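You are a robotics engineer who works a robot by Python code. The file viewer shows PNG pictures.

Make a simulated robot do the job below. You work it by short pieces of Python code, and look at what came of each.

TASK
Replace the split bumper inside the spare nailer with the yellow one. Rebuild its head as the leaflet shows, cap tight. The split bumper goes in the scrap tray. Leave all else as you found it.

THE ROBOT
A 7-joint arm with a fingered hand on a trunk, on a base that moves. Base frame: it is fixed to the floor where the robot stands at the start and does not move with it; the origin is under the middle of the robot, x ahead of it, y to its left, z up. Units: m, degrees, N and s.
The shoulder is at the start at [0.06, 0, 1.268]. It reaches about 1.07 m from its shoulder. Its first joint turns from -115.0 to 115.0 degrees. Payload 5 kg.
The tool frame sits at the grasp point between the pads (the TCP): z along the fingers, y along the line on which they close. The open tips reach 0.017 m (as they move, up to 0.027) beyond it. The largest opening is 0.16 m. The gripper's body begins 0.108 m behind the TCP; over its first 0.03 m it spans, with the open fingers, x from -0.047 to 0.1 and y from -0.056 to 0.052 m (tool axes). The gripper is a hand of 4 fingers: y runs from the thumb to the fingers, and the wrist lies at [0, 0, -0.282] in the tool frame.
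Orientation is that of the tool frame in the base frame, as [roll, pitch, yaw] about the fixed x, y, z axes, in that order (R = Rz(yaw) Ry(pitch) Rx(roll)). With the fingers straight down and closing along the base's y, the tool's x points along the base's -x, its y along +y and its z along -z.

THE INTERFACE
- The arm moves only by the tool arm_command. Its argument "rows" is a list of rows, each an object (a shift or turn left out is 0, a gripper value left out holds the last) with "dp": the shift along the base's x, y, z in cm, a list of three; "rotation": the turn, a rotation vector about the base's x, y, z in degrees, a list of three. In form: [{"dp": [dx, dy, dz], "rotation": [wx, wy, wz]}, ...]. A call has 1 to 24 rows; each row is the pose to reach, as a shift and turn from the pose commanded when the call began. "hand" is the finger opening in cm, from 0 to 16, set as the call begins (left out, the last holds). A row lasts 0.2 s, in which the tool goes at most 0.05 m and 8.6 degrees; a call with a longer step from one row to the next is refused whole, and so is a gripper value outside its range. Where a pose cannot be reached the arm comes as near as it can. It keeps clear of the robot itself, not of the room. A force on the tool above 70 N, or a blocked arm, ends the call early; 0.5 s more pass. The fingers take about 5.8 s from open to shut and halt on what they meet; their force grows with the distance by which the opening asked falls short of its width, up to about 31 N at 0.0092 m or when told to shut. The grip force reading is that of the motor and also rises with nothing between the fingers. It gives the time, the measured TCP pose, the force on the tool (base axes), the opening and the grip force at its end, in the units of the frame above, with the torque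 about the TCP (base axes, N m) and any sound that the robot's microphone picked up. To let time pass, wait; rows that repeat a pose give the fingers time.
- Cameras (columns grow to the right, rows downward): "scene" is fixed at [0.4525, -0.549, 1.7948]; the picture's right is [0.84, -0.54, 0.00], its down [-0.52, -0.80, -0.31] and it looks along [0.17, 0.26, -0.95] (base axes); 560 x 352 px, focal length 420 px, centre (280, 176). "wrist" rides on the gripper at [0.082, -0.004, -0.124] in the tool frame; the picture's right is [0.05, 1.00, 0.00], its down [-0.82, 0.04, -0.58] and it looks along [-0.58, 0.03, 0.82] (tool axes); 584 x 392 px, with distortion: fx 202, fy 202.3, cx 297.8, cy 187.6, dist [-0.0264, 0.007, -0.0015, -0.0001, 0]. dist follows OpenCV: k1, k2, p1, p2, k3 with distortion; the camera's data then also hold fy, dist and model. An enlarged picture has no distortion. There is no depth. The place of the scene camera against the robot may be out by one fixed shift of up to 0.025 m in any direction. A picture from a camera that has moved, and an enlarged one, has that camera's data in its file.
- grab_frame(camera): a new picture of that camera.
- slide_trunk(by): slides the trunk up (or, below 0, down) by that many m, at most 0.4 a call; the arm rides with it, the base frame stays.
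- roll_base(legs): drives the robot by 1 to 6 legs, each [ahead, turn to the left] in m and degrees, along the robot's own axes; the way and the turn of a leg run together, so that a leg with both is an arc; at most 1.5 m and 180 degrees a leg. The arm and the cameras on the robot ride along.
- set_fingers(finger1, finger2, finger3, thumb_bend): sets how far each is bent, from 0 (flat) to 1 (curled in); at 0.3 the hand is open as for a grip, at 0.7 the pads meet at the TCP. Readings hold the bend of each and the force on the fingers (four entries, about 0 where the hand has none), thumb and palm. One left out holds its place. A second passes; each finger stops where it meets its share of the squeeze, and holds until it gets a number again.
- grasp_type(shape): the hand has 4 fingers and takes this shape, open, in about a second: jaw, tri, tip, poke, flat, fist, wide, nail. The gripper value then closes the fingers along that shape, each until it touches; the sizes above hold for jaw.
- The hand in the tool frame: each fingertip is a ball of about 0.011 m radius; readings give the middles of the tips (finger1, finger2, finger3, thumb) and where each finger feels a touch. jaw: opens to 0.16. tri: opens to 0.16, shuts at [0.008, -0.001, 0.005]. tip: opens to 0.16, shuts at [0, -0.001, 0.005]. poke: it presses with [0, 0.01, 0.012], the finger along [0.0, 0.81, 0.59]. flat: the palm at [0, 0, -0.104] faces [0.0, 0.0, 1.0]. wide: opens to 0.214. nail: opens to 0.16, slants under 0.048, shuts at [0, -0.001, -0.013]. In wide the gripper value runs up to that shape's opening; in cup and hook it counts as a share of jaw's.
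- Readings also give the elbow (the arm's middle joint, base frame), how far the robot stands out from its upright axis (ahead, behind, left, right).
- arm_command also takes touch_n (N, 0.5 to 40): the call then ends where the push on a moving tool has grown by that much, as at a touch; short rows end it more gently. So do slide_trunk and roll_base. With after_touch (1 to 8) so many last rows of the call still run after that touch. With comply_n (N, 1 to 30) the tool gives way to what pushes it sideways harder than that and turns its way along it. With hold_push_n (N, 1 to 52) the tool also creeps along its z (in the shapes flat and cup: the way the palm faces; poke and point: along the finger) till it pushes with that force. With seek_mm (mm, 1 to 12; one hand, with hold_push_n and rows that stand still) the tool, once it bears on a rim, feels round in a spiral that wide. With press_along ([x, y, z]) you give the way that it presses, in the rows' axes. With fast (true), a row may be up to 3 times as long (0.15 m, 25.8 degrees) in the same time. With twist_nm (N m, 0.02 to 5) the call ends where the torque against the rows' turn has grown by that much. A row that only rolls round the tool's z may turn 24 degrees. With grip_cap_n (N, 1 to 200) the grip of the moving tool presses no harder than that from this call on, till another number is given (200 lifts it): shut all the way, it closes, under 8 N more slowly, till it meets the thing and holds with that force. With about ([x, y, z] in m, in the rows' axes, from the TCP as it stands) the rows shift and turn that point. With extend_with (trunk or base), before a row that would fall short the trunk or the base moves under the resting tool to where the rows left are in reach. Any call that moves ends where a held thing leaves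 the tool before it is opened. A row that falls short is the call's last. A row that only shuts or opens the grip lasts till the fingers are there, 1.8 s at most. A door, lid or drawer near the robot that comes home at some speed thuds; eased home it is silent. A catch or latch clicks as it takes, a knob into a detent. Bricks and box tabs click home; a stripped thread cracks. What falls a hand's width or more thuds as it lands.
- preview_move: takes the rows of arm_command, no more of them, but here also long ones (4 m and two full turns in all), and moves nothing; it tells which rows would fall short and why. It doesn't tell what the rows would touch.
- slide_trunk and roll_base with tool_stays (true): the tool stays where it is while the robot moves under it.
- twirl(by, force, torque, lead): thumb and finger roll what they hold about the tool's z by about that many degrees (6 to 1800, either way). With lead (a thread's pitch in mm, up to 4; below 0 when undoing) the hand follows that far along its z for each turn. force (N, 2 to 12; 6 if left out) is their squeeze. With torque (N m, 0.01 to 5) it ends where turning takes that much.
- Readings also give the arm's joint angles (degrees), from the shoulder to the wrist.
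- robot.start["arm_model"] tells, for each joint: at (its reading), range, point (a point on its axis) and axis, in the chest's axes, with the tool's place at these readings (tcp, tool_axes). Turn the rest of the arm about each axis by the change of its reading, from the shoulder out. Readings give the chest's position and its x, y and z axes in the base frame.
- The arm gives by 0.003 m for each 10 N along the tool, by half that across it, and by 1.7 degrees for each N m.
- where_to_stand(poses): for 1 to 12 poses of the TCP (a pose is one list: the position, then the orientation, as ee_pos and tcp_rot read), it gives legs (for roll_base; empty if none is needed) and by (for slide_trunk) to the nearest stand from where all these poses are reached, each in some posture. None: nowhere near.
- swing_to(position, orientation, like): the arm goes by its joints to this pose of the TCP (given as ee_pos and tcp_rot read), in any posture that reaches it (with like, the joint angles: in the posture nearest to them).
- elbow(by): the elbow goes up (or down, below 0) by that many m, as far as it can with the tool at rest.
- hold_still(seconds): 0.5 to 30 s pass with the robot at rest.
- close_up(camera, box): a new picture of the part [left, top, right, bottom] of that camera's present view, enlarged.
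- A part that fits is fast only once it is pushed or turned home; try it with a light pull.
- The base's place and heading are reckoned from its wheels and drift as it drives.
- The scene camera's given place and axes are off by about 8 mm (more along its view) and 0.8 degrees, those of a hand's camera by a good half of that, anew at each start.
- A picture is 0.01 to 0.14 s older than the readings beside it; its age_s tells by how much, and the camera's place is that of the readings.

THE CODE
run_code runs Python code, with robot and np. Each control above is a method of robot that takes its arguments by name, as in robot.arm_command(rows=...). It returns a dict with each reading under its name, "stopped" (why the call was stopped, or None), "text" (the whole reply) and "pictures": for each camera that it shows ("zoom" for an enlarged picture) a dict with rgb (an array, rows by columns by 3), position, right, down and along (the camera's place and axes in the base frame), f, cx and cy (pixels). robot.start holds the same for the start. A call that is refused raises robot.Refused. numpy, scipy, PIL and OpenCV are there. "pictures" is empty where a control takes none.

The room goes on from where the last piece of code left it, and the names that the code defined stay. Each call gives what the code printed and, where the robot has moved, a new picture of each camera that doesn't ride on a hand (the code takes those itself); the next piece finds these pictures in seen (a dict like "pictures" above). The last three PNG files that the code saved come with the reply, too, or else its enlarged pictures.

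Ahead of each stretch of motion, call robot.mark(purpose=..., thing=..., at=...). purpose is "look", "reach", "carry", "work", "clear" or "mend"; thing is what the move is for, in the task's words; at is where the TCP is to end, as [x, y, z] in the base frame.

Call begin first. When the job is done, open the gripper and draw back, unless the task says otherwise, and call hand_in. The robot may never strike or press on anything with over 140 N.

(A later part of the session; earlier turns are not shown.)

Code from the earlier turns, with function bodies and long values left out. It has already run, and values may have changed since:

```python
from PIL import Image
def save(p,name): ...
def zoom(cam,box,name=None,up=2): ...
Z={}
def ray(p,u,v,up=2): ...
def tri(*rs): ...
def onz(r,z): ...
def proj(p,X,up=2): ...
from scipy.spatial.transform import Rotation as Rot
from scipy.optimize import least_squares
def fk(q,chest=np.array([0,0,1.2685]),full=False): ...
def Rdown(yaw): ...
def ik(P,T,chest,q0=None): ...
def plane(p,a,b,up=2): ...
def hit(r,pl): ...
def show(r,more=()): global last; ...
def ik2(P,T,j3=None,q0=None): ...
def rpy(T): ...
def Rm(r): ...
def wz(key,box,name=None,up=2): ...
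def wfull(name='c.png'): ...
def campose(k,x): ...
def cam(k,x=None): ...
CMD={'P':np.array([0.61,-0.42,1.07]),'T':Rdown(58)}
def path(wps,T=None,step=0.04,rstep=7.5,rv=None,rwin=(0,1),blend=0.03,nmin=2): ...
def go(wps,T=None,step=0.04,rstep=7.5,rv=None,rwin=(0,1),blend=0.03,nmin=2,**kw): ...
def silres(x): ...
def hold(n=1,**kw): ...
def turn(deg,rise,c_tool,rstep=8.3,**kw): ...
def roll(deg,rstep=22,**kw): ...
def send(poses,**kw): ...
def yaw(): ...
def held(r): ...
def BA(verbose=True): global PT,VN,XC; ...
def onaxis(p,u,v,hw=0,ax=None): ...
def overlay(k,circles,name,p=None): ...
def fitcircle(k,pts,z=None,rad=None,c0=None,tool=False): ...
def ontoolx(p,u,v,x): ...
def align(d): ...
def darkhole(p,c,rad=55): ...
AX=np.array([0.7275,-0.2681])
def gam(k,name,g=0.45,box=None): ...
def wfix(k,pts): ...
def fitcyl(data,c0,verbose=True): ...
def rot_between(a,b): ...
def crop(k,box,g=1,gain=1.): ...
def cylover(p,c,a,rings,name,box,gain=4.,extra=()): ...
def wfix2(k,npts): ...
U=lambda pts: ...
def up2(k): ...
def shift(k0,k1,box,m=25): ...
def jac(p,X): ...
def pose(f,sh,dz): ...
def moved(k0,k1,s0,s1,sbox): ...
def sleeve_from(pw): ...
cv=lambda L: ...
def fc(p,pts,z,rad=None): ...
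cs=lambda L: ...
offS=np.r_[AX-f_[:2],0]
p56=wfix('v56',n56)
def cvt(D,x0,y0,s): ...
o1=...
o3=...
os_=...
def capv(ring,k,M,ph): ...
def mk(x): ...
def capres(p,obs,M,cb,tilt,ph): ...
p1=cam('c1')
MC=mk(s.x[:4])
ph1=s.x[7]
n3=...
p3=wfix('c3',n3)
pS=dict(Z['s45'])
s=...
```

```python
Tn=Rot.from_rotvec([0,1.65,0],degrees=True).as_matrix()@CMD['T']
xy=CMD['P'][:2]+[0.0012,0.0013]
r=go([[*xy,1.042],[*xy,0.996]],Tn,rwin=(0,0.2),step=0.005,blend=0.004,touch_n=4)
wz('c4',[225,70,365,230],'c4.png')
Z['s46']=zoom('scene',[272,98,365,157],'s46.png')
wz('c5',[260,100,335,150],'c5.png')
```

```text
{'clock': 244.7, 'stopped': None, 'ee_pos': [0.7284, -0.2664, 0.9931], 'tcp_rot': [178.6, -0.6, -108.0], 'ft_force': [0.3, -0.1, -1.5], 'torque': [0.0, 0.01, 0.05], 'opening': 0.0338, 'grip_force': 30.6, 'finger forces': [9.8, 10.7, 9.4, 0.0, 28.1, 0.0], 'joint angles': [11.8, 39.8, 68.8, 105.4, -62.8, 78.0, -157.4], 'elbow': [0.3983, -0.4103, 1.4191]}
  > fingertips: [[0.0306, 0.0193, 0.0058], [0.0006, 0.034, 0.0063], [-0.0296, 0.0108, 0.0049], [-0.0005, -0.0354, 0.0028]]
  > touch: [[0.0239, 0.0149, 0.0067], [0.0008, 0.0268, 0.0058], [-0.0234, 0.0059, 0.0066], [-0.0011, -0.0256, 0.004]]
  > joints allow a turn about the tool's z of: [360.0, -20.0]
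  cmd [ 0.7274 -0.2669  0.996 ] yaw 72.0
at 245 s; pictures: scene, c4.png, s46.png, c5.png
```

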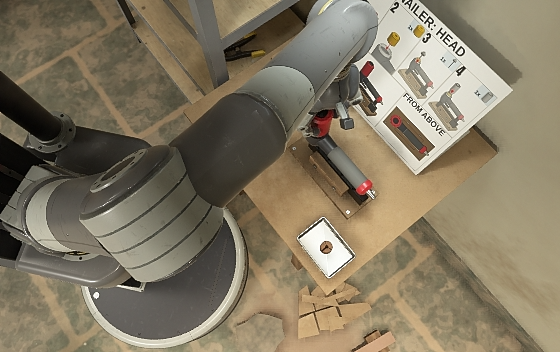

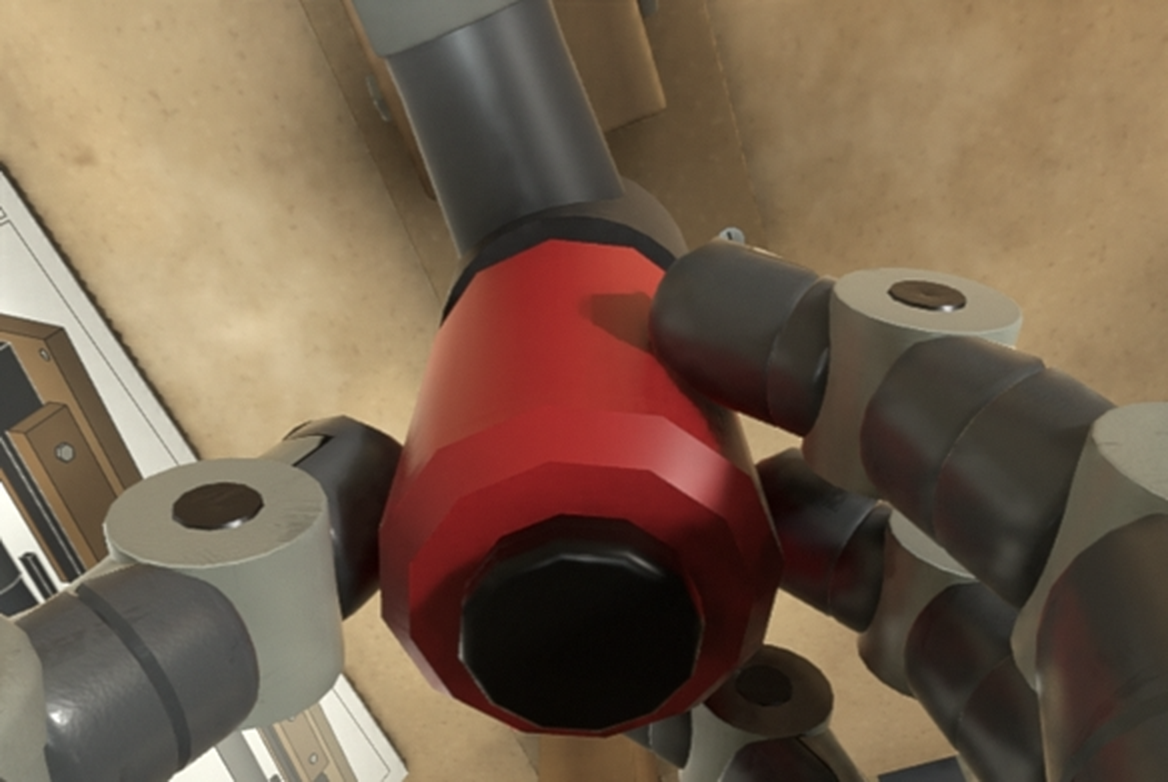

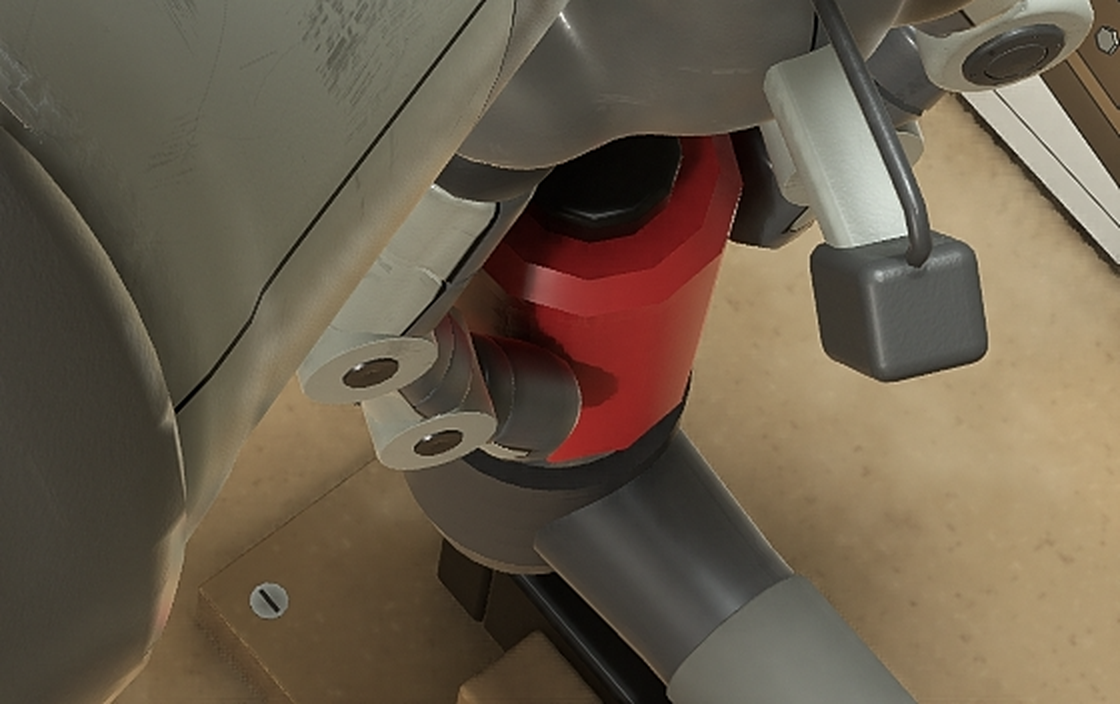

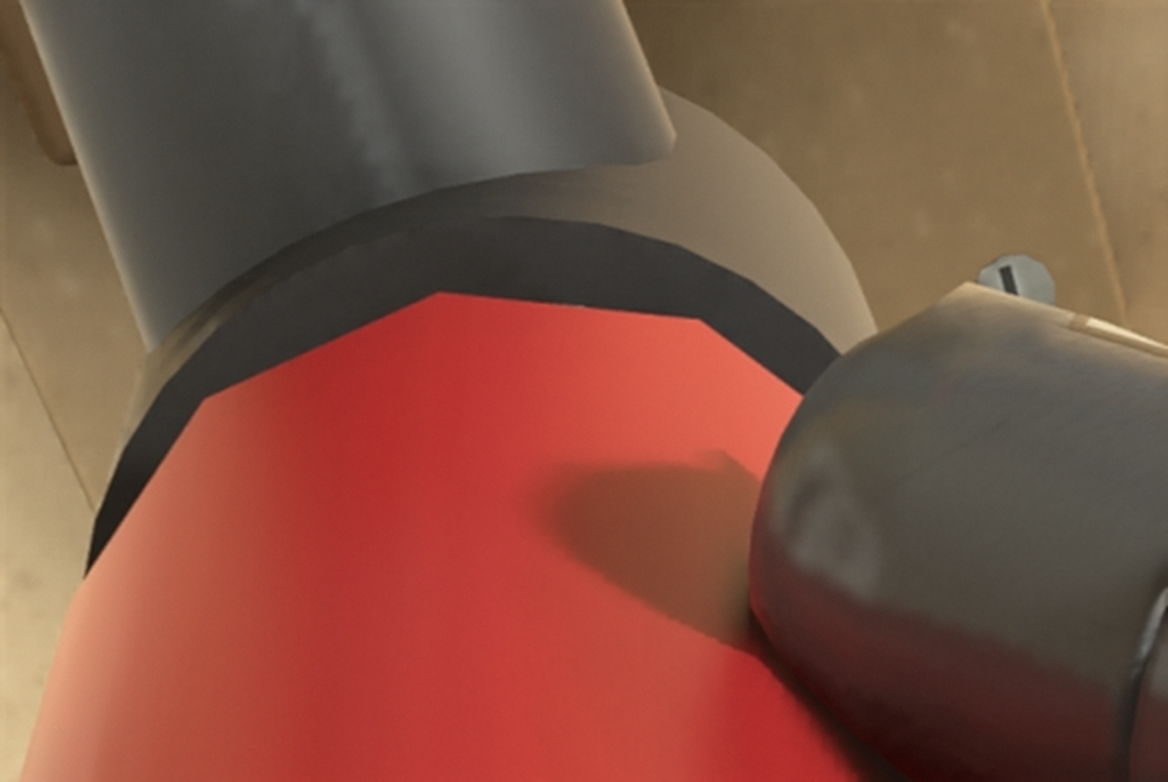

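```python
h56=[(12,470),(22,385),(48,305),(90,235),(145,175),(215,120),(295,80),(385,54),(480,42),(570,47),(655,69),(735,105),(805,150),(855,197),(62,685),(935,657)]
print('housing',fc(p56,h56,0.933),fc(p56,h56,0.934),fc(p56,h56,0.932))
RH=fc(p56,h56,0.933)[0]
h5=[(88,565),(96,515),(118,460),(165,385),(235,312),(540,217),(610,225),(690,250),(770,293),(838,352)]
p5=cam('c5');f5,e=fc(p5,h5,0.933,RH[2]);print(f5,e,fc(p5,h5,0.933));off=np.r_[RH[:2]-f5[:2],0];print(off)
p4=cam('c4');p4['position']=p4['position']+off
s=least_squares(lambda x:capres(p4,o3,MC,x[:3],x[3:5],x[5]),[*AX,0.947,0,0,ph1+0.35],x_scale=[.001]*3+[.05]*3);print('wrist',s.x[:3].round(4),np.degrees(s.x[3:]).round(2),np.std(s.fun))
crop('s46',(400,100,800,600),0.6,1.6).resize((1000,1250),Image.LANCZOS).save('c.png')
```

```text
housing (array([ 0.7279, -0.2681,  0.0268]), np.float64(7e-05)) (array([ 0.7274, -0.2681,  0.0267]), np.float64(5e-05)) (array([ 0.7284, -0.2681,  0.027 ]), np.float64(7e-05))
[ 0.7278 -0.2674  0.018 ] 7e-05 (array([ 0.7278, -0.2676,  0.0266]), np.float64(6e-05))
[ 0.0001 -0.0007  0.    ]
wrist [ 0.7277 -0.2682  0.9475] [ -0.37   0.12 323.89] 1.3675888431673047
at 245 s; pictures: c.png
```

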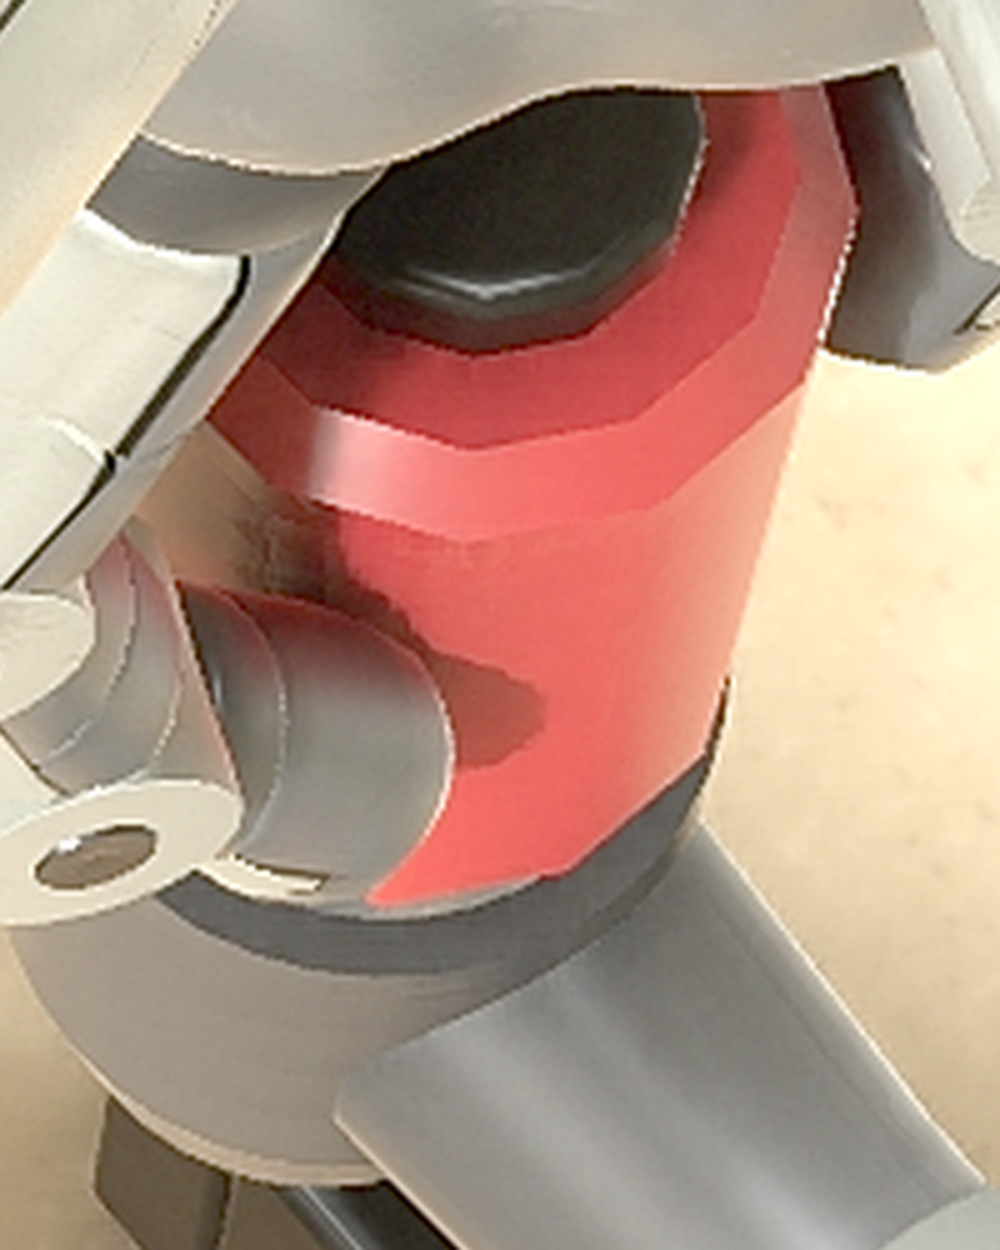

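```python
f5,e=fc(p5,h5,0.934,0.0267);off=np.r_[AX-f5[:2],0];print(off)
p4=cam('c4');p4['position']=p4['position']+off
os4=cvt({('b',1):(704,755),('b',2):(567,869),('b',3):(392,906),
('s',0):(856,213),('s',1):(805,381),('s',2):(665,503),('s',3):(475,543),('s',4):(298,492),
('u',0):(799,178),('u',1):(756,319),('u',2):(638,418),('u',3):(481,450),('u',4):(332,408),
('k',2):(592,335),('k',3):(485,358),('k',4):(382,330)},400,100,2.5)
pS=dict(Z['s46']);pS['position']=np.array(pS['position'])+offS-[0.0002,-0.0001,0]
for nm,fn in (('wrist',lambda x:capres(p4,o3,MC,x[:3],x[3:5],x[5])),('both',lambda x:np.r_[capres(p4,o3,MC,x[:3],x[3:5],x[5]),capres(pS,os4,MC,x[:3],x[3:5],x[5])]),('scene z fixed',lambda x:np.r_[capres(pS,os4,MC,x[:3],x[3:5],x[5]),1e5*(x[2]-0.9475)])):
    s=least_squares(fn,[*AX,0.947,0,0,ph1+0.35],x_scale=[.001]*3+[.05]*3);print(nm,s.x[:3].round(4),np.degrees(s.x[3:]).round(2),np.std(s.fun))
```

```text
[-0.0001 -0.0004  0.    ]
wrist [ 0.7275 -0.2679  0.9475] [ -0.37   0.12 323.89] 1.36758884315273
both [ 0.7271 -0.2684  0.9489] [  0.08   0.23 324.31] 2.6339840144777065
scene z fixed [ 0.7274 -0.2677  0.9475] [  0.7    0.35 325.24] 2.5265505476445878
at 245 s; pictures: none, as the robot has not moved
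```

```python
x1,y1,_=CMD['P'];Tn=CMD['T']
ps=[(np.array([x1,y1,z]),Tn) for z in (0.994,0.992,0.9905,0.989,0.988,0.987,0.986,0.985,0.984)]
r=send(ps,touch_n=5)
wz('c6',[225,70,365,230],'c6.png')
Z['s47']=zoom('scene',[272,98,365,157],'s47.png')
wz('c7',[260,100,335,150],'c7.png')
```

```text
{'clock': 247.2, 'stopped': "stopped in row 9: the force on the tool changed by as much as was asked; the commanded pose now lies on the row's line, as far along as the tool got", 'ee_pos': [0.7288, -0.2656, 0.9862], 'tcp_rot': [178.7, -0.5, -108.0], 'ft_force': [-0.6, 0.2, 1.4], 'torque': [0.02, 0.04, 0.0], 'opening': 0.0337, 'grip_force': 31.1, 'finger forces': [11.1, 11.1, 10.3, 0.0, 28.3, 0.0], 'joint angles': [11.5, 40.4, 68.3, 105.9, -63.0, 77.0, -156.5], 'elbow': [0.3991, -0.4127, 1.4136]}
  > fingertips: [[0.0306, 0.0193, 0.0058], [0.0006, 0.034, 0.0063], [-0.0296, 0.0108, 0.0049], [0.0005, -0.0335, 0.0031]]
  > touch: [[0.0236, 0.0142, 0.0058], [-0.0003, 0.026, 0.006], [-0.0231, 0.0065, 0.0061], [-0.0004, -0.0248, 0.0041]]
  > joints allow a turn about the tool's z of: [360.0, -20.0]
  cmd [ 0.7274 -0.2669  0.9862] yaw 72.0
at 247 s; pictures: scene, c6.png, s47.png, c7.png
```

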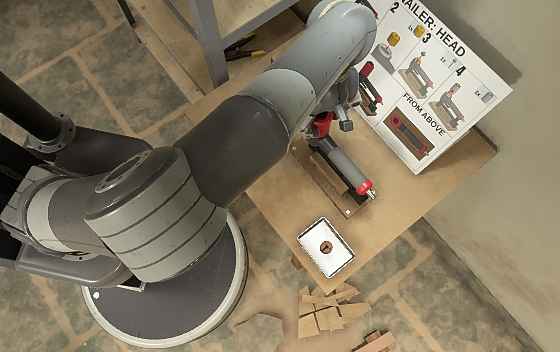

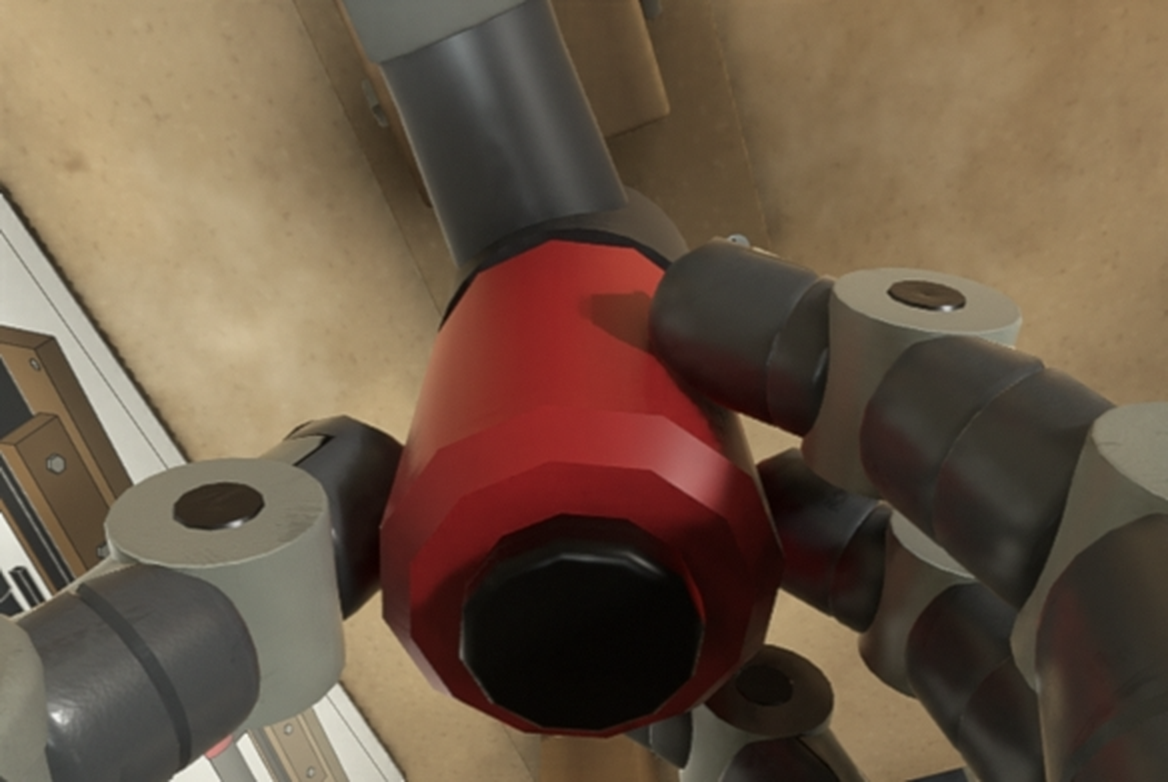

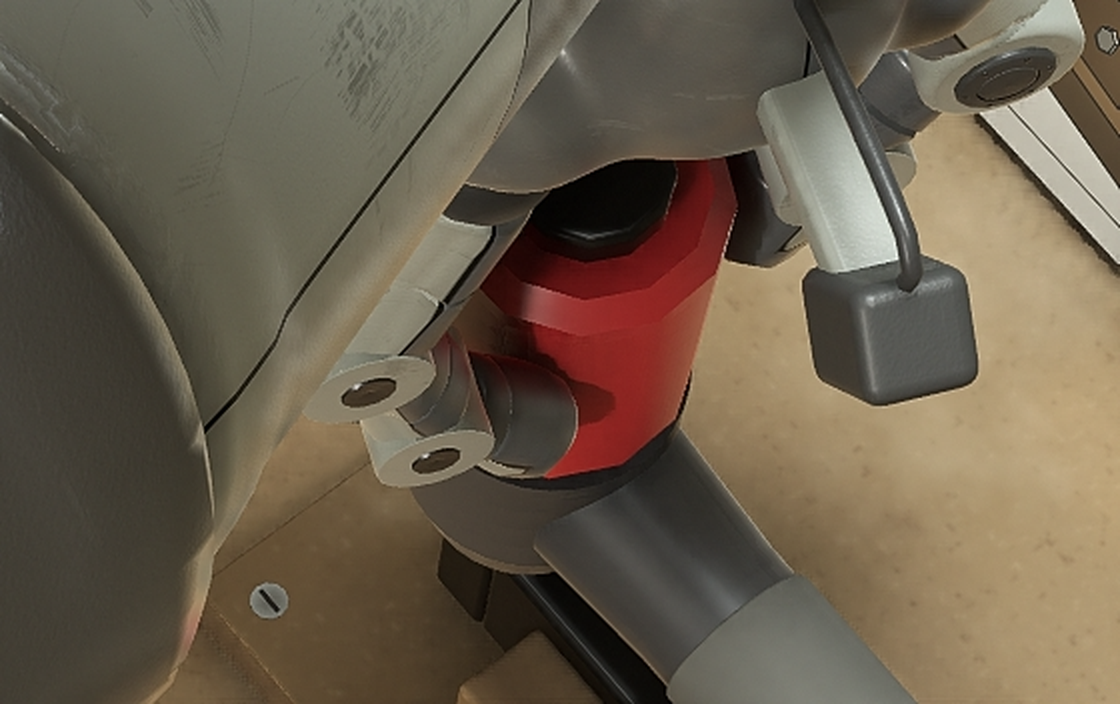

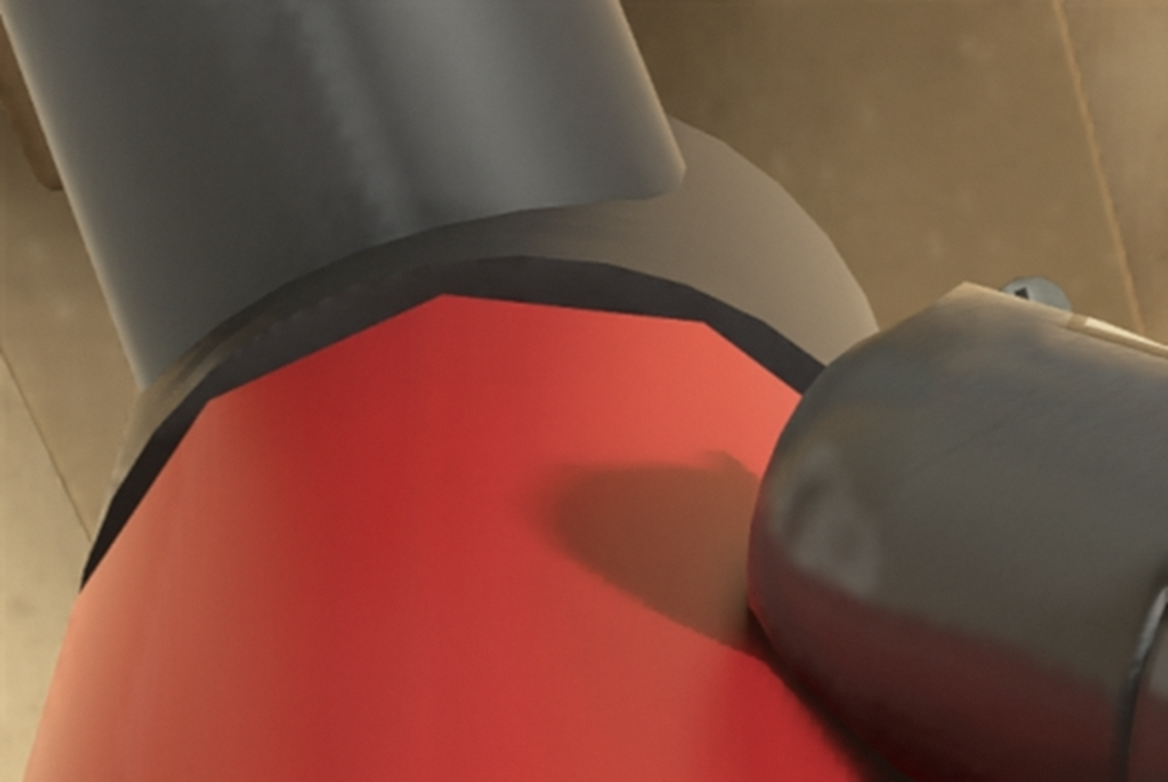

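```python
robot.mark(purpose='work',thing='cap of the nailer',at=[0.7268,-0.2676,0.984])
CT=[0.0018,0.0004,0]
r=turn(-168,-0.0012,CT,twist_nm=1.0)
F=np.array(r['ft_force'])
wz('c8',[225,70,365,230],'c8.png')
Z['s48']=zoom('scene',[272,98,365,157],'s48.png')
```

```text
{'clock': 252.0, 'stopped': None, 'ee_pos': [0.7266, -0.2711, 0.985], 'tcp_rot': [178.8, -0.5, 83.8], 'ft_force': [-2.5, -3.1, 2.9], 'torque': [-0.1, 0.11, 0.02], 'opening': 0.0337, 'grip_force': 30.7, 'finger forces': [11.1, 11.1, 10.6, 0.0, 30.0, 0.1], 'joint angles': [-3.9, 24.8, 41.6, 108.6, -36.6, 61.7, -0.5], 'elbow': [0.3822, -0.3167, 1.4674]}
  > fingertips: [[0.0297, 0.0182, 0.006], [0.0001, 0.0334, 0.0045], [-0.0296, 0.0108, 0.0049], [0.0002, -0.0357, 0.0038]]
  > touch: [[0.0241, 0.0144, 0.0059], [0.0003, 0.0256, 0.0051], [-0.0228, 0.0065, 0.0064], [-0.0001, -0.0258, 0.0047]]
  > joints allow a turn about the tool's z of: [190.0, -190.0]
  cmd [ 0.7259 -0.2702  0.985 ] yaw 264.0
at 252 s; pictures: scene, c8.png, s48.png
```

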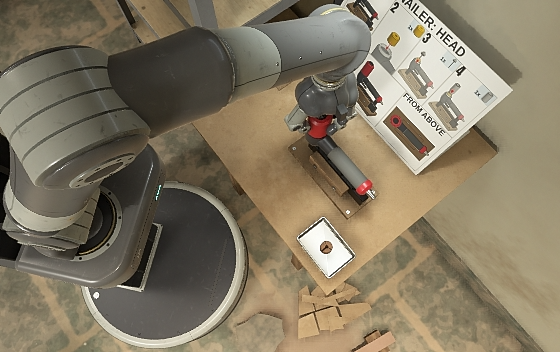

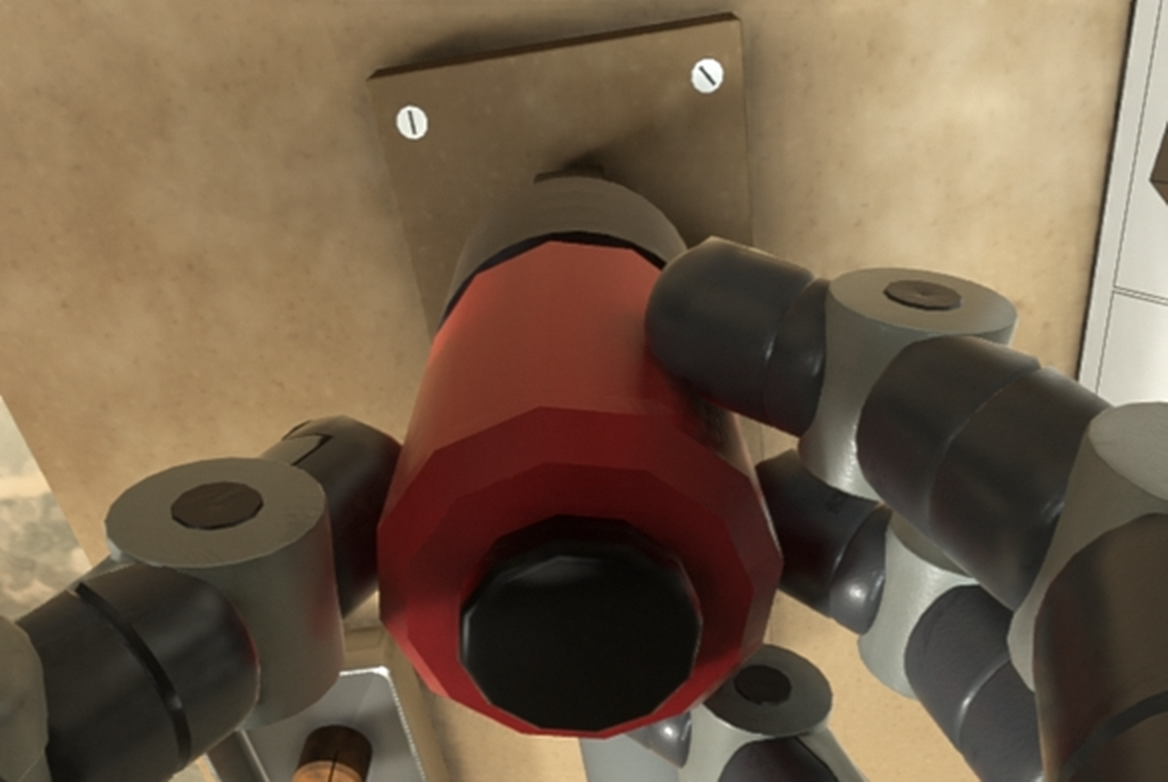

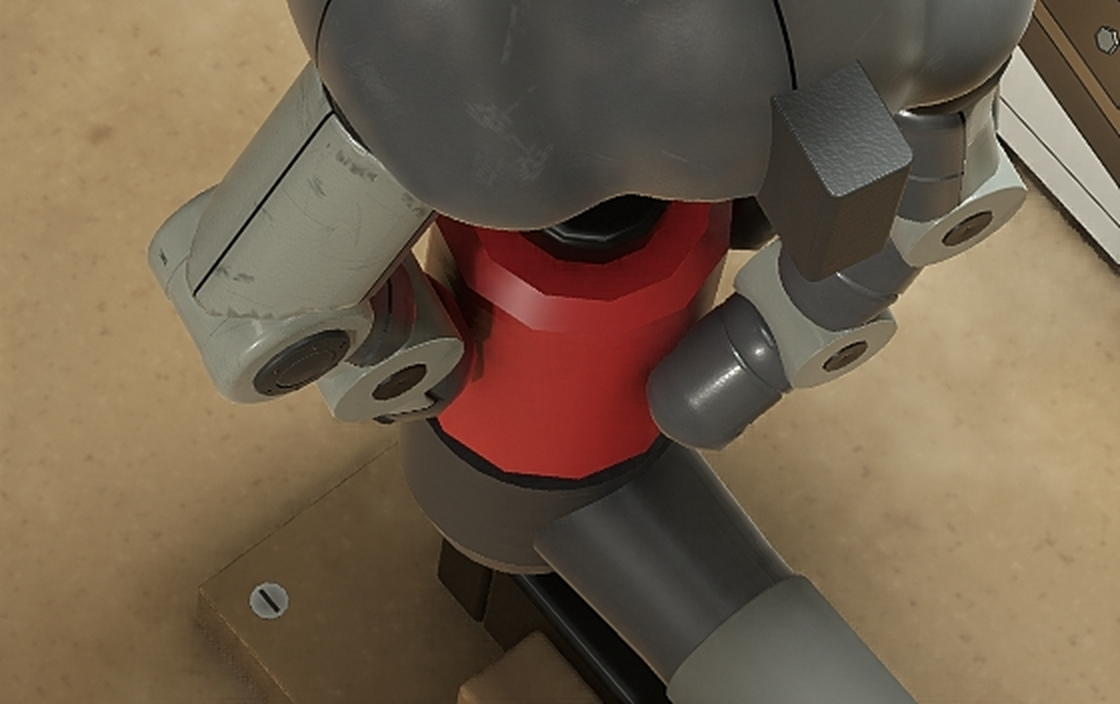

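```python
r=turn(-162,-0.0009,CT,twist_nm=1.0)
wz('c9',[225,70,365,230],'c9.png')
Z['s49']=zoom('scene',[272,98,365,157],'s49.png')
wz('c10',[260,100,335,150],'c10.png')
```

```text
{'clock': 256.4, 'stopped': None, 'ee_pos': [0.7272, -0.2655, 0.9853], 'tcp_rot': [178.9, -0.3, -77.9], 'ft_force': [-4.0, 0.1, -0.4], 'torque': [0.06, -0.02, 0.02], 'opening': 0.0337, 'grip_force': 31.0, 'finger forces': [13.4, 11.4, 10.1, 0.1, 27.4, 0.0], 'joint angles': [-30.6, 21.5, 10.5, 106.7, -22.3, 62.3, 149.9], 'elbow': [0.3985, -0.2498, 1.4762]}
  > fingertips: [[0.0297, 0.0182, 0.006], [0.0001, 0.0334, 0.0045], [-0.0306, 0.0101, 0.0072], [0.0002, -0.0357, 0.0038]]
  > touch: [[0.0249, 0.0135, 0.0053], [-0.0006, 0.0265, 0.0042], [-0.0231, 0.0062, 0.007], [-0.0011, -0.0254, 0.0043]]
  > joints allow a turn about the tool's z of: [30.0, -350.0]
  cmd [ 0.7265 -0.2666  0.9841] yaw 102.0
at 256 s; pictures: scene, c9.png, s49.png, c10.png
```

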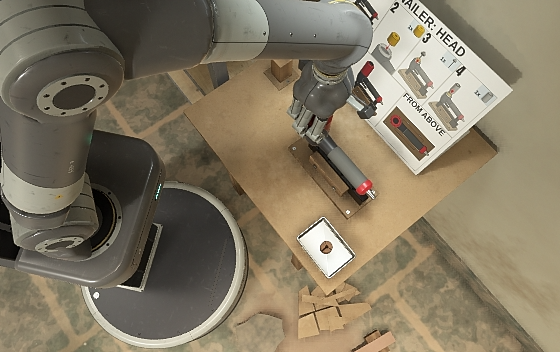

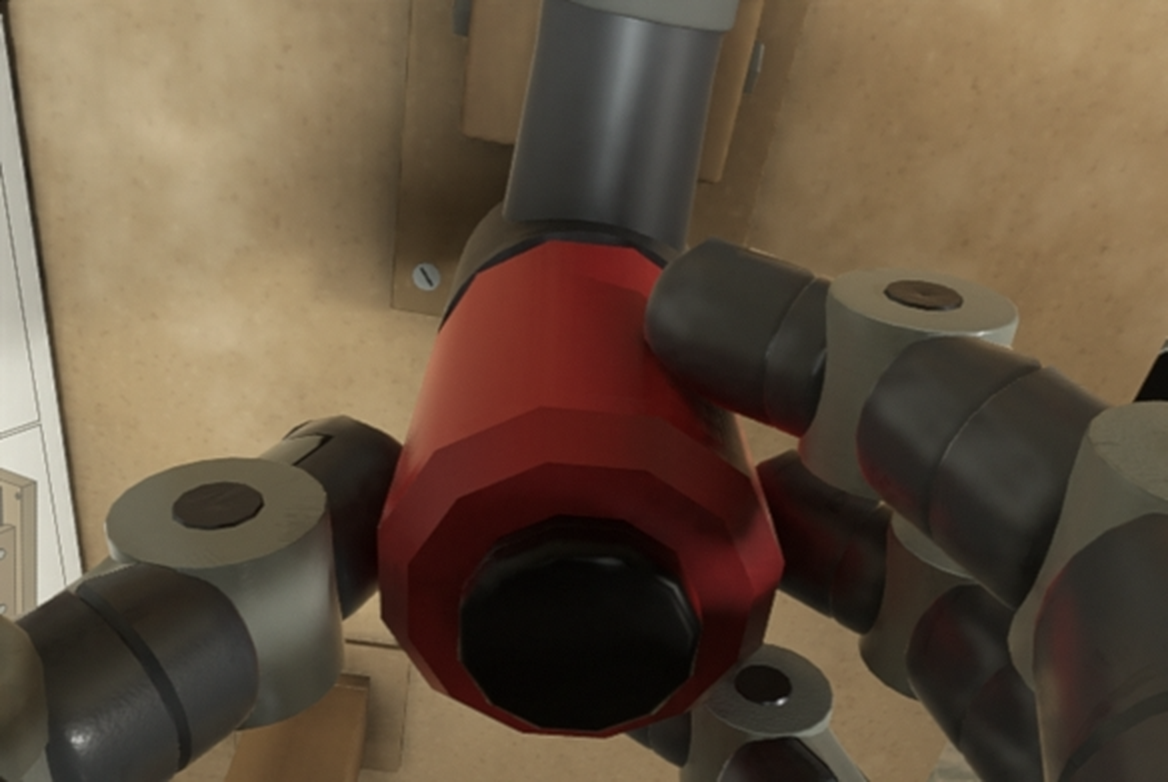

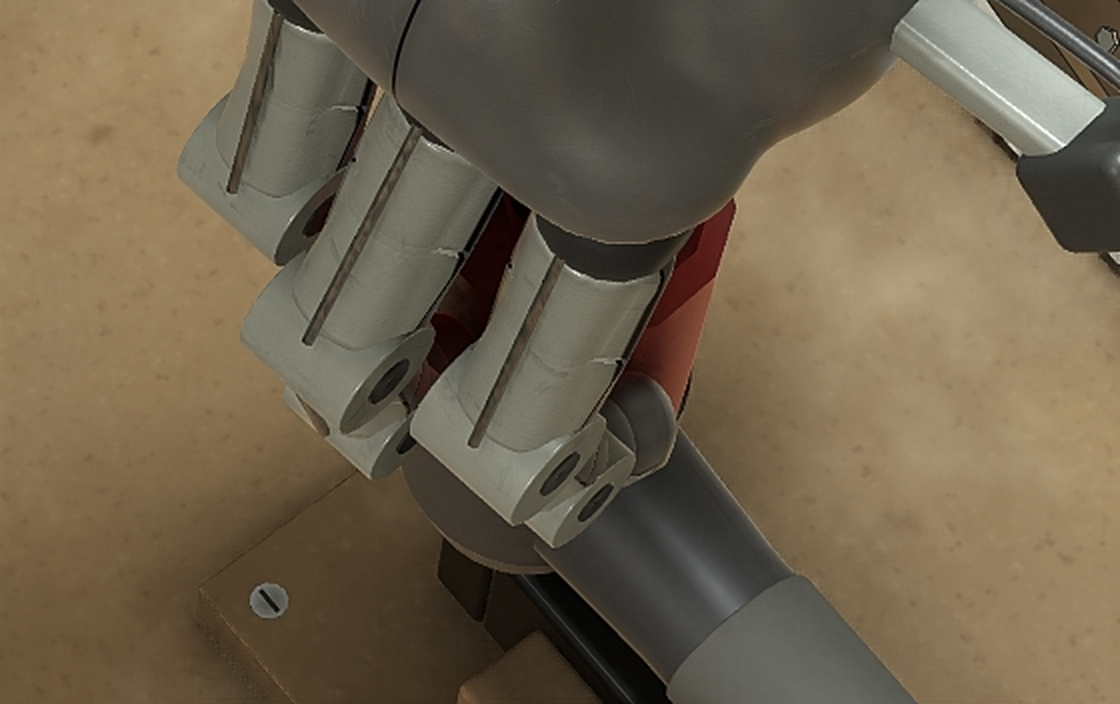

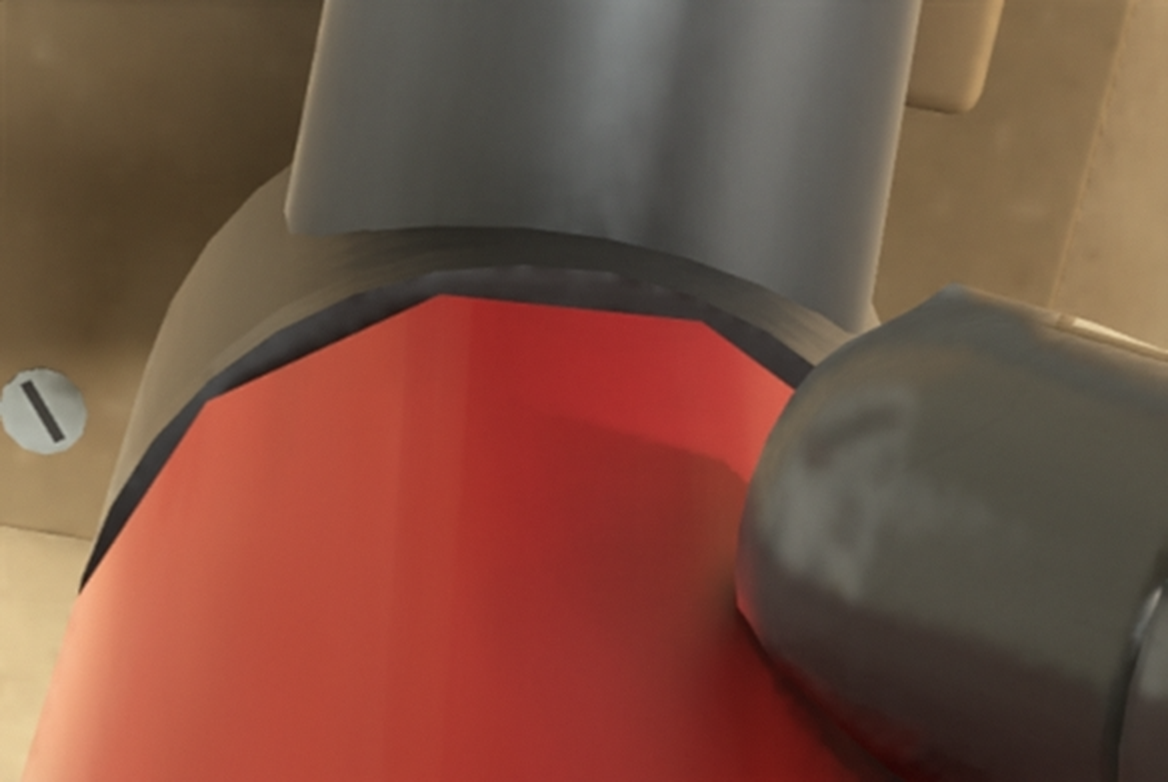

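```python
r=hold(1,hand=7.0)
Pc=np.array([0.7264,-0.2682,0.9845])
ys=[109]+list(np.linspace(109,421,15)[1:])+[432]
r=send([(Pc,Rdown(y)) for y in ys])
Z['s50']=zoom('scene',[272,98,365,157],'s50.png')
r=hold(1,hand=0)
wz('c11',[225,70,365,230],'c11.png')
```

```text
{'clock': 257.9, 'stopped': None, 'ee_pos': [0.7291, -0.2667, 0.9831], 'tcp_rot': [178.9, -0.3, -77.9], 'ft_force': [1.1, 0.2, 0.4], 'torque': [0.02, 0.02, -0.01], 'opening': 0.0705, 'grip_force': 0.2, 'finger forces': [0.1, 0.0, 0.1, 0.0, 0.0, 0.1], 'joint angles': [-30.7, 21.7, 10.5, 106.6, -22.5, 62.3, 149.9], 'elbow': [0.3993, -0.2467, 1.4754]}
  > mean force: [-1.15, 0.36, 0.83]
  > fingertips: [[0.03, 0.0462, 0.0057], [0.0003, 0.0461, 0.0061], [-0.0305, 0.0463, 0.0054], [-0.0001, -0.0477, 0.0043]]
  > joints allow a turn about the tool's z of: [30.0, -350.0]
  cmd [ 0.7265 -0.2666  0.9841] yaw 102.0
{'clock': 261.6, 'stopped': None, 'ee_pos': [0.7278, -0.2672, 0.9831], 'tcp_rot': [-179.4, 0.1, -107.9], 'ft_force': [-0.1, 0.3, -0.2], 'torque': [0.02, 0.01, -0.02], 'opening': 0.0705, 'grip_force': 0.1, 'finger forces': [0.0, 0.1, 0.0, 0.0, 0.0, 0.0], 'joint angles': [13.0, 39.4, 68.8, 107.9, -62.4, 73.5, -155.1], 'elbow': [0.3907, -0.4129, 1.4188]}
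  > fingertips: [[0.03, 0.0462, 0.0057], [-0.0007, 0.0452, 0.006], [-0.0305, 0.0463, 0.0054], [-0.0001, -0.0477, 0.0043]]
  > joints allow a turn about the tool's z of: [360.0, -20.0]
  cmd [ 0.7264 -0.2682  0.9845] yaw 72.0
{'clock': 265.7, 'stopped': None, 'ee_pos': [0.7267, -0.2669, 0.9825], 'tcp_rot': [-179.7, 0.1, -108.2], 'ft_force': [2.5, 1.3, -0.1], 'torque': [0.01, 0.04, -0.01], 'opening': 0.0337, 'grip_force': 30.9, 'finger forces': [6.7, 7.0, 8.9, 0.0, 22.5, 0.1], 'joint angles': [12.9, 39.3, 68.7, 107.9, -62.3, 73.6, -154.9], 'elbow': [0.3922, -0.41, 1.419]}
  > mean force: [0.45, 0.32, 0.14]
  > fingertips: [[0.0296, 0.017, 0.0063], [0.0003, 0.0342, 0.0058], [-0.0308, 0.0117, 0.0066], [-0.0003, -0.0349, 0.0032]]
  > touch: [[0.0247, 0.0127, 0.0062], [-0.0002, 0.0266, 0.0066], [-0.0229, 0.0079, 0.0056], [-0.0012, -0.0262, 0.0041]]
  > joints allow a turn about the tool's z of: [360.0, -20.0]
  cmd [ 0.7264 -0.2682  0.9845] yaw 72.0
at 266 s; pictures: scene, s50.png, c11.png
```

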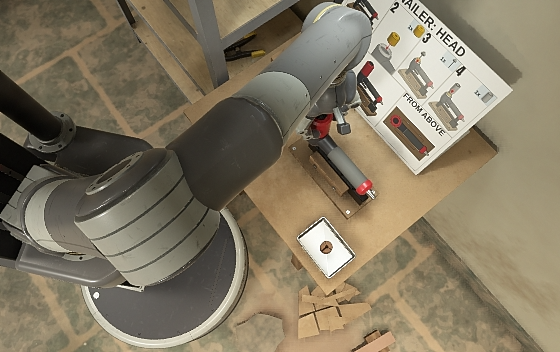

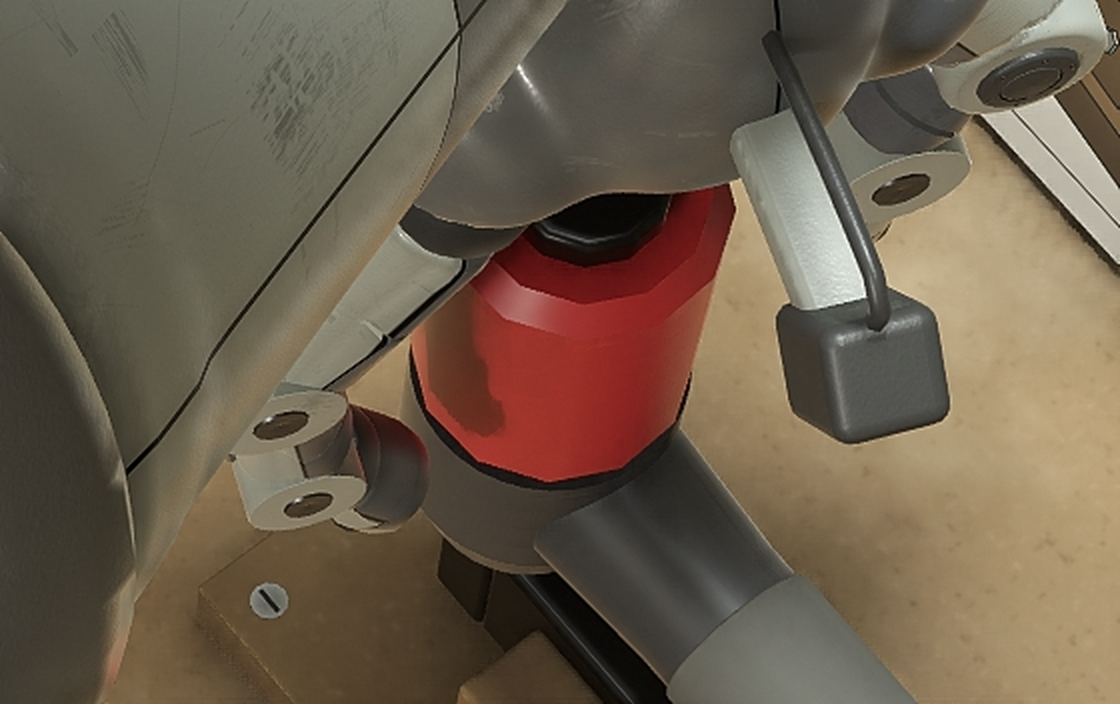

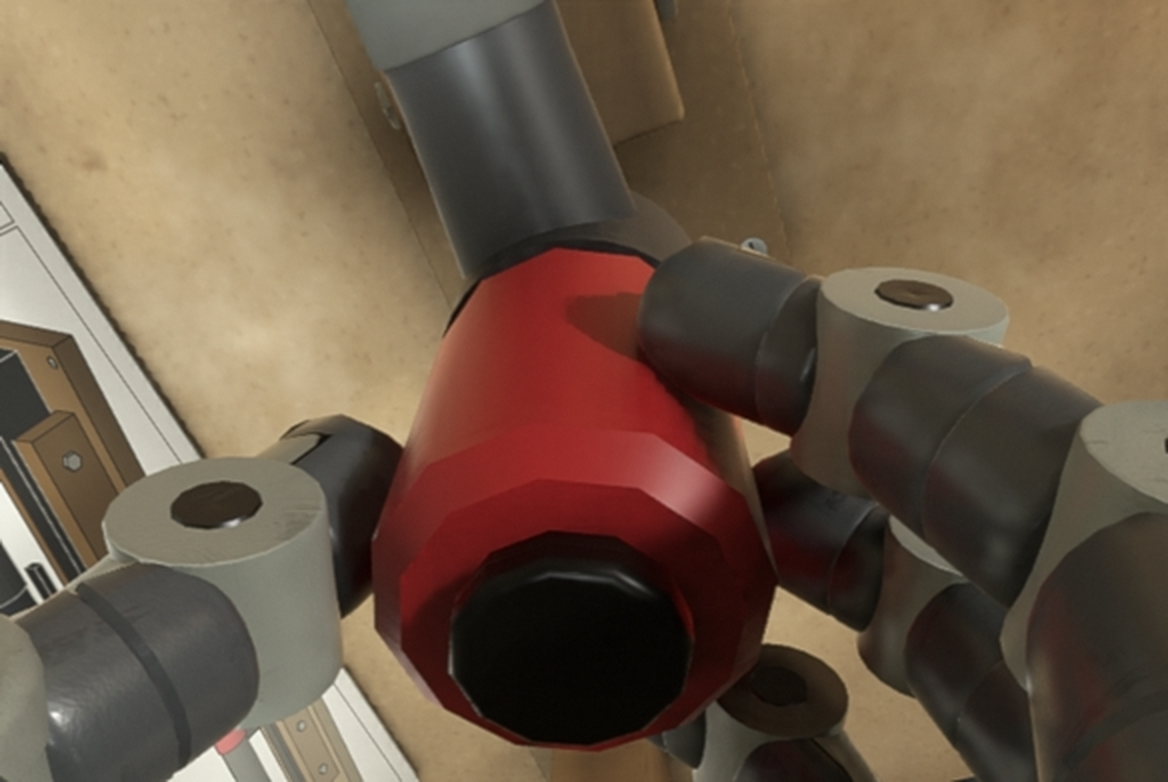

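```python
def ok(r): return not r['stopped'] and np.linalg.norm(r['ft_force'])<15 and abs(r['torque'][2])<0.4
total=330
CT=[0.0005,0.0002,0]
r=turn(-165,-0.0007,CT,twist_nm=1.0)
if ok(r):
    r=turn(-165,-0.0011,CT,twist_nm=1.0)
    if ok(r):
        total+=330
        r=hold(1,hand=7.0)
        Pc=np.array([0.7264,-0.2682,0.9827])
        r=send([(Pc,Rdown(y)) for y in ys])
        Z['s51']=zoom('scene',[272,98,365,157],'s51.png')
        r=hold(1,hand=0)
wz('c12',[225,70,365,230],'c12.png');print(total)
```

```text
{'clock': 270.3, 'stopped': None, 'ee_pos': [0.7266, -0.268, 0.9821], 'tcp_rot': [-180.0, 0.0, 86.6], 'ft_force': [0.1, -3.6, 0.2], 'torque': [-0.03, -0.05, 0.05], 'opening': 0.0334, 'grip_force': 30.9, 'finger forces': [9.0, 9.9, 11.8, 0.0, 27.2, 0.0], 'joint angles': [-4.6, 25.9, 41.8, 107.8, -38.3, 63.5, -2.7], 'elbow': [0.3876, -0.3174, 1.4666]}
  > fingertips: [[0.0296, 0.017, 0.0063], [0.0003, 0.0342, 0.0058], [-0.0294, 0.0119, 0.0072], [0.0003, -0.0335, 0.004]]
  > touch: [[0.0242, 0.013, 0.0062], [0.0001, 0.0262, 0.0068], [-0.0241, 0.008, 0.0074], [0.0003, -0.0252, 0.0051]]
  > joints allow a turn about the tool's z of: [190.0, -180.0]
  cmd [ 0.7258 -0.2691  0.9838] yaw 267.0
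{'clock': 274.7, 'stopped': None, 'ee_pos': [0.7277, -0.2668, 0.9821], 'tcp_rot': [-179.8, 0.0, -78.0], 'ft_force': [-1.2, -0.3, -0.5], 'torque': [-0.04, 0.08, 0.02], 'opening': 0.0339, 'grip_force': 21.6, 'finger forces': [8.2, 7.5, 9.5, 0.1, 19.9, 0.0], 'joint angles': [-30.1, 20.9, 10.5, 107.8, -20.8, 60.2, 149.4], 'elbow': [0.3949, -0.2521, 1.4758]}
  > fingertips: [[0.0299, 0.0184, 0.006], [0.0003, 0.0342, 0.0058], [-0.0294, 0.0119, 0.0072], [0.0007, -0.0351, 0.0042]]
  > touch: [[0.0233, 0.0129, 0.0054], [-0.0002, 0.026, 0.0062], [-0.023, 0.0094, 0.0073], [-0.0001, -0.025, 0.004]]
  > joints allow a turn about the tool's z of: [30.0, -350.0]
  cmd [ 0.7261 -0.2681  0.9827] yaw 102.0
{'clock': 276.6, 'stopped': None, 'ee_pos': [0.7275, -0.2668, 0.982], 'tcp_rot': [-179.9, 0.0, -78.0], 'ft_force': [0.2, 0.0, -0.4], 'torque': [-0.03, 0.01, -0.01], 'opening': 0.0707, 'grip_force': 0.0, 'finger forces': [0.0, 0.1, 0.0, 0.0, 0.0, 0.1], 'joint angles': [-30.1, 20.9, 10.4, 107.8, -20.8, 60.2, 149.5], 'elbow': [0.3949, -0.2521, 1.4758]}
  > mean force: [0.03, -0.04, -0.78]
  > fingertips: [[0.03, 0.0453, 0.0062], [0.0008, 0.0459, 0.0068], [-0.0301, 0.0447, 0.006], [0.0005, -0.0474, 0.0037]]
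  > joints allow a turn about the tool's z of: [30.0, -350.0]
  cmd [ 0.7261 -0.2681  0.9827] yaw 102.0
{'clock': 280.3, 'stopped': None, 'ee_pos': [0.728, -0.2679, 0.983], 'tcp_rot': [-179.7, 0.0, -107.7], 'ft_force': [1.0, -0.7, 0.4], 'torque': [-0.01, -0.03, -0.02], 'opening': 0.0707, 'grip_force': 0.0, 'finger forces': [0.1, 0.1, 0.0, 0.0, 0.0, 0.1], 'joint angles': [13.2, 40.1, 69.3, 108.0, -63.4, 73.9, -154.8], 'elbow': [0.3919, -0.4151, 1.4155]}
  > fingertips: [[0.03, 0.0453, 0.0062], [0.0008, 0.0459, 0.0068], [-0.0301, 0.0447, 0.006], [0.0005, -0.0474, 0.0037]]
  > joints allow a turn about the tool's z of: [360.0, -20.0]
  cmd [ 0.7264 -0.2682  0.9827] yaw 72.0
{'clock': 283.5, 'stopped': None, 'ee_pos': [0.728, -0.2675, 0.9821], 'tcp_rot': [-179.8, 0.1, -108.1], 'ft_force': [0.6, 2.3, -0.4], 'torque': [0.02, 0.12, -0.06], 'opening': 0.0342, 'grip_force': 31.1, 'finger forces': [8.7, 9.5, 10.9, 0.0, 26.7, 0.1], 'joint angles': [13.1, 40.2, 69.1, 107.9, -63.3, 74.0, -154.6], 'elbow': [0.3942, -0.4148, 1.4177]}
  > mean force: [-0.49, 0.5, 0.01]
  > fingertips: [[0.0294, 0.0173, 0.0057], [-0.0006, 0.0338, 0.0061], [-0.0296, 0.0125, 0.0066], [0.0007, -0.035, 0.0032]]
  > touch: [[0.0247, 0.012, 0.0058], [0.0003, 0.0261, 0.0053], [-0.0228, 0.0087, 0.0065], [-0.0012, -0.0262, 0.0035]]
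  > joints allow a turn about the tool's z of: [360.0, -20.0]
  cmd [ 0.7264 -0.2682  0.9827] yaw 72.0
660
at 284 s; pictures: scene, s51.png, c12.png
```

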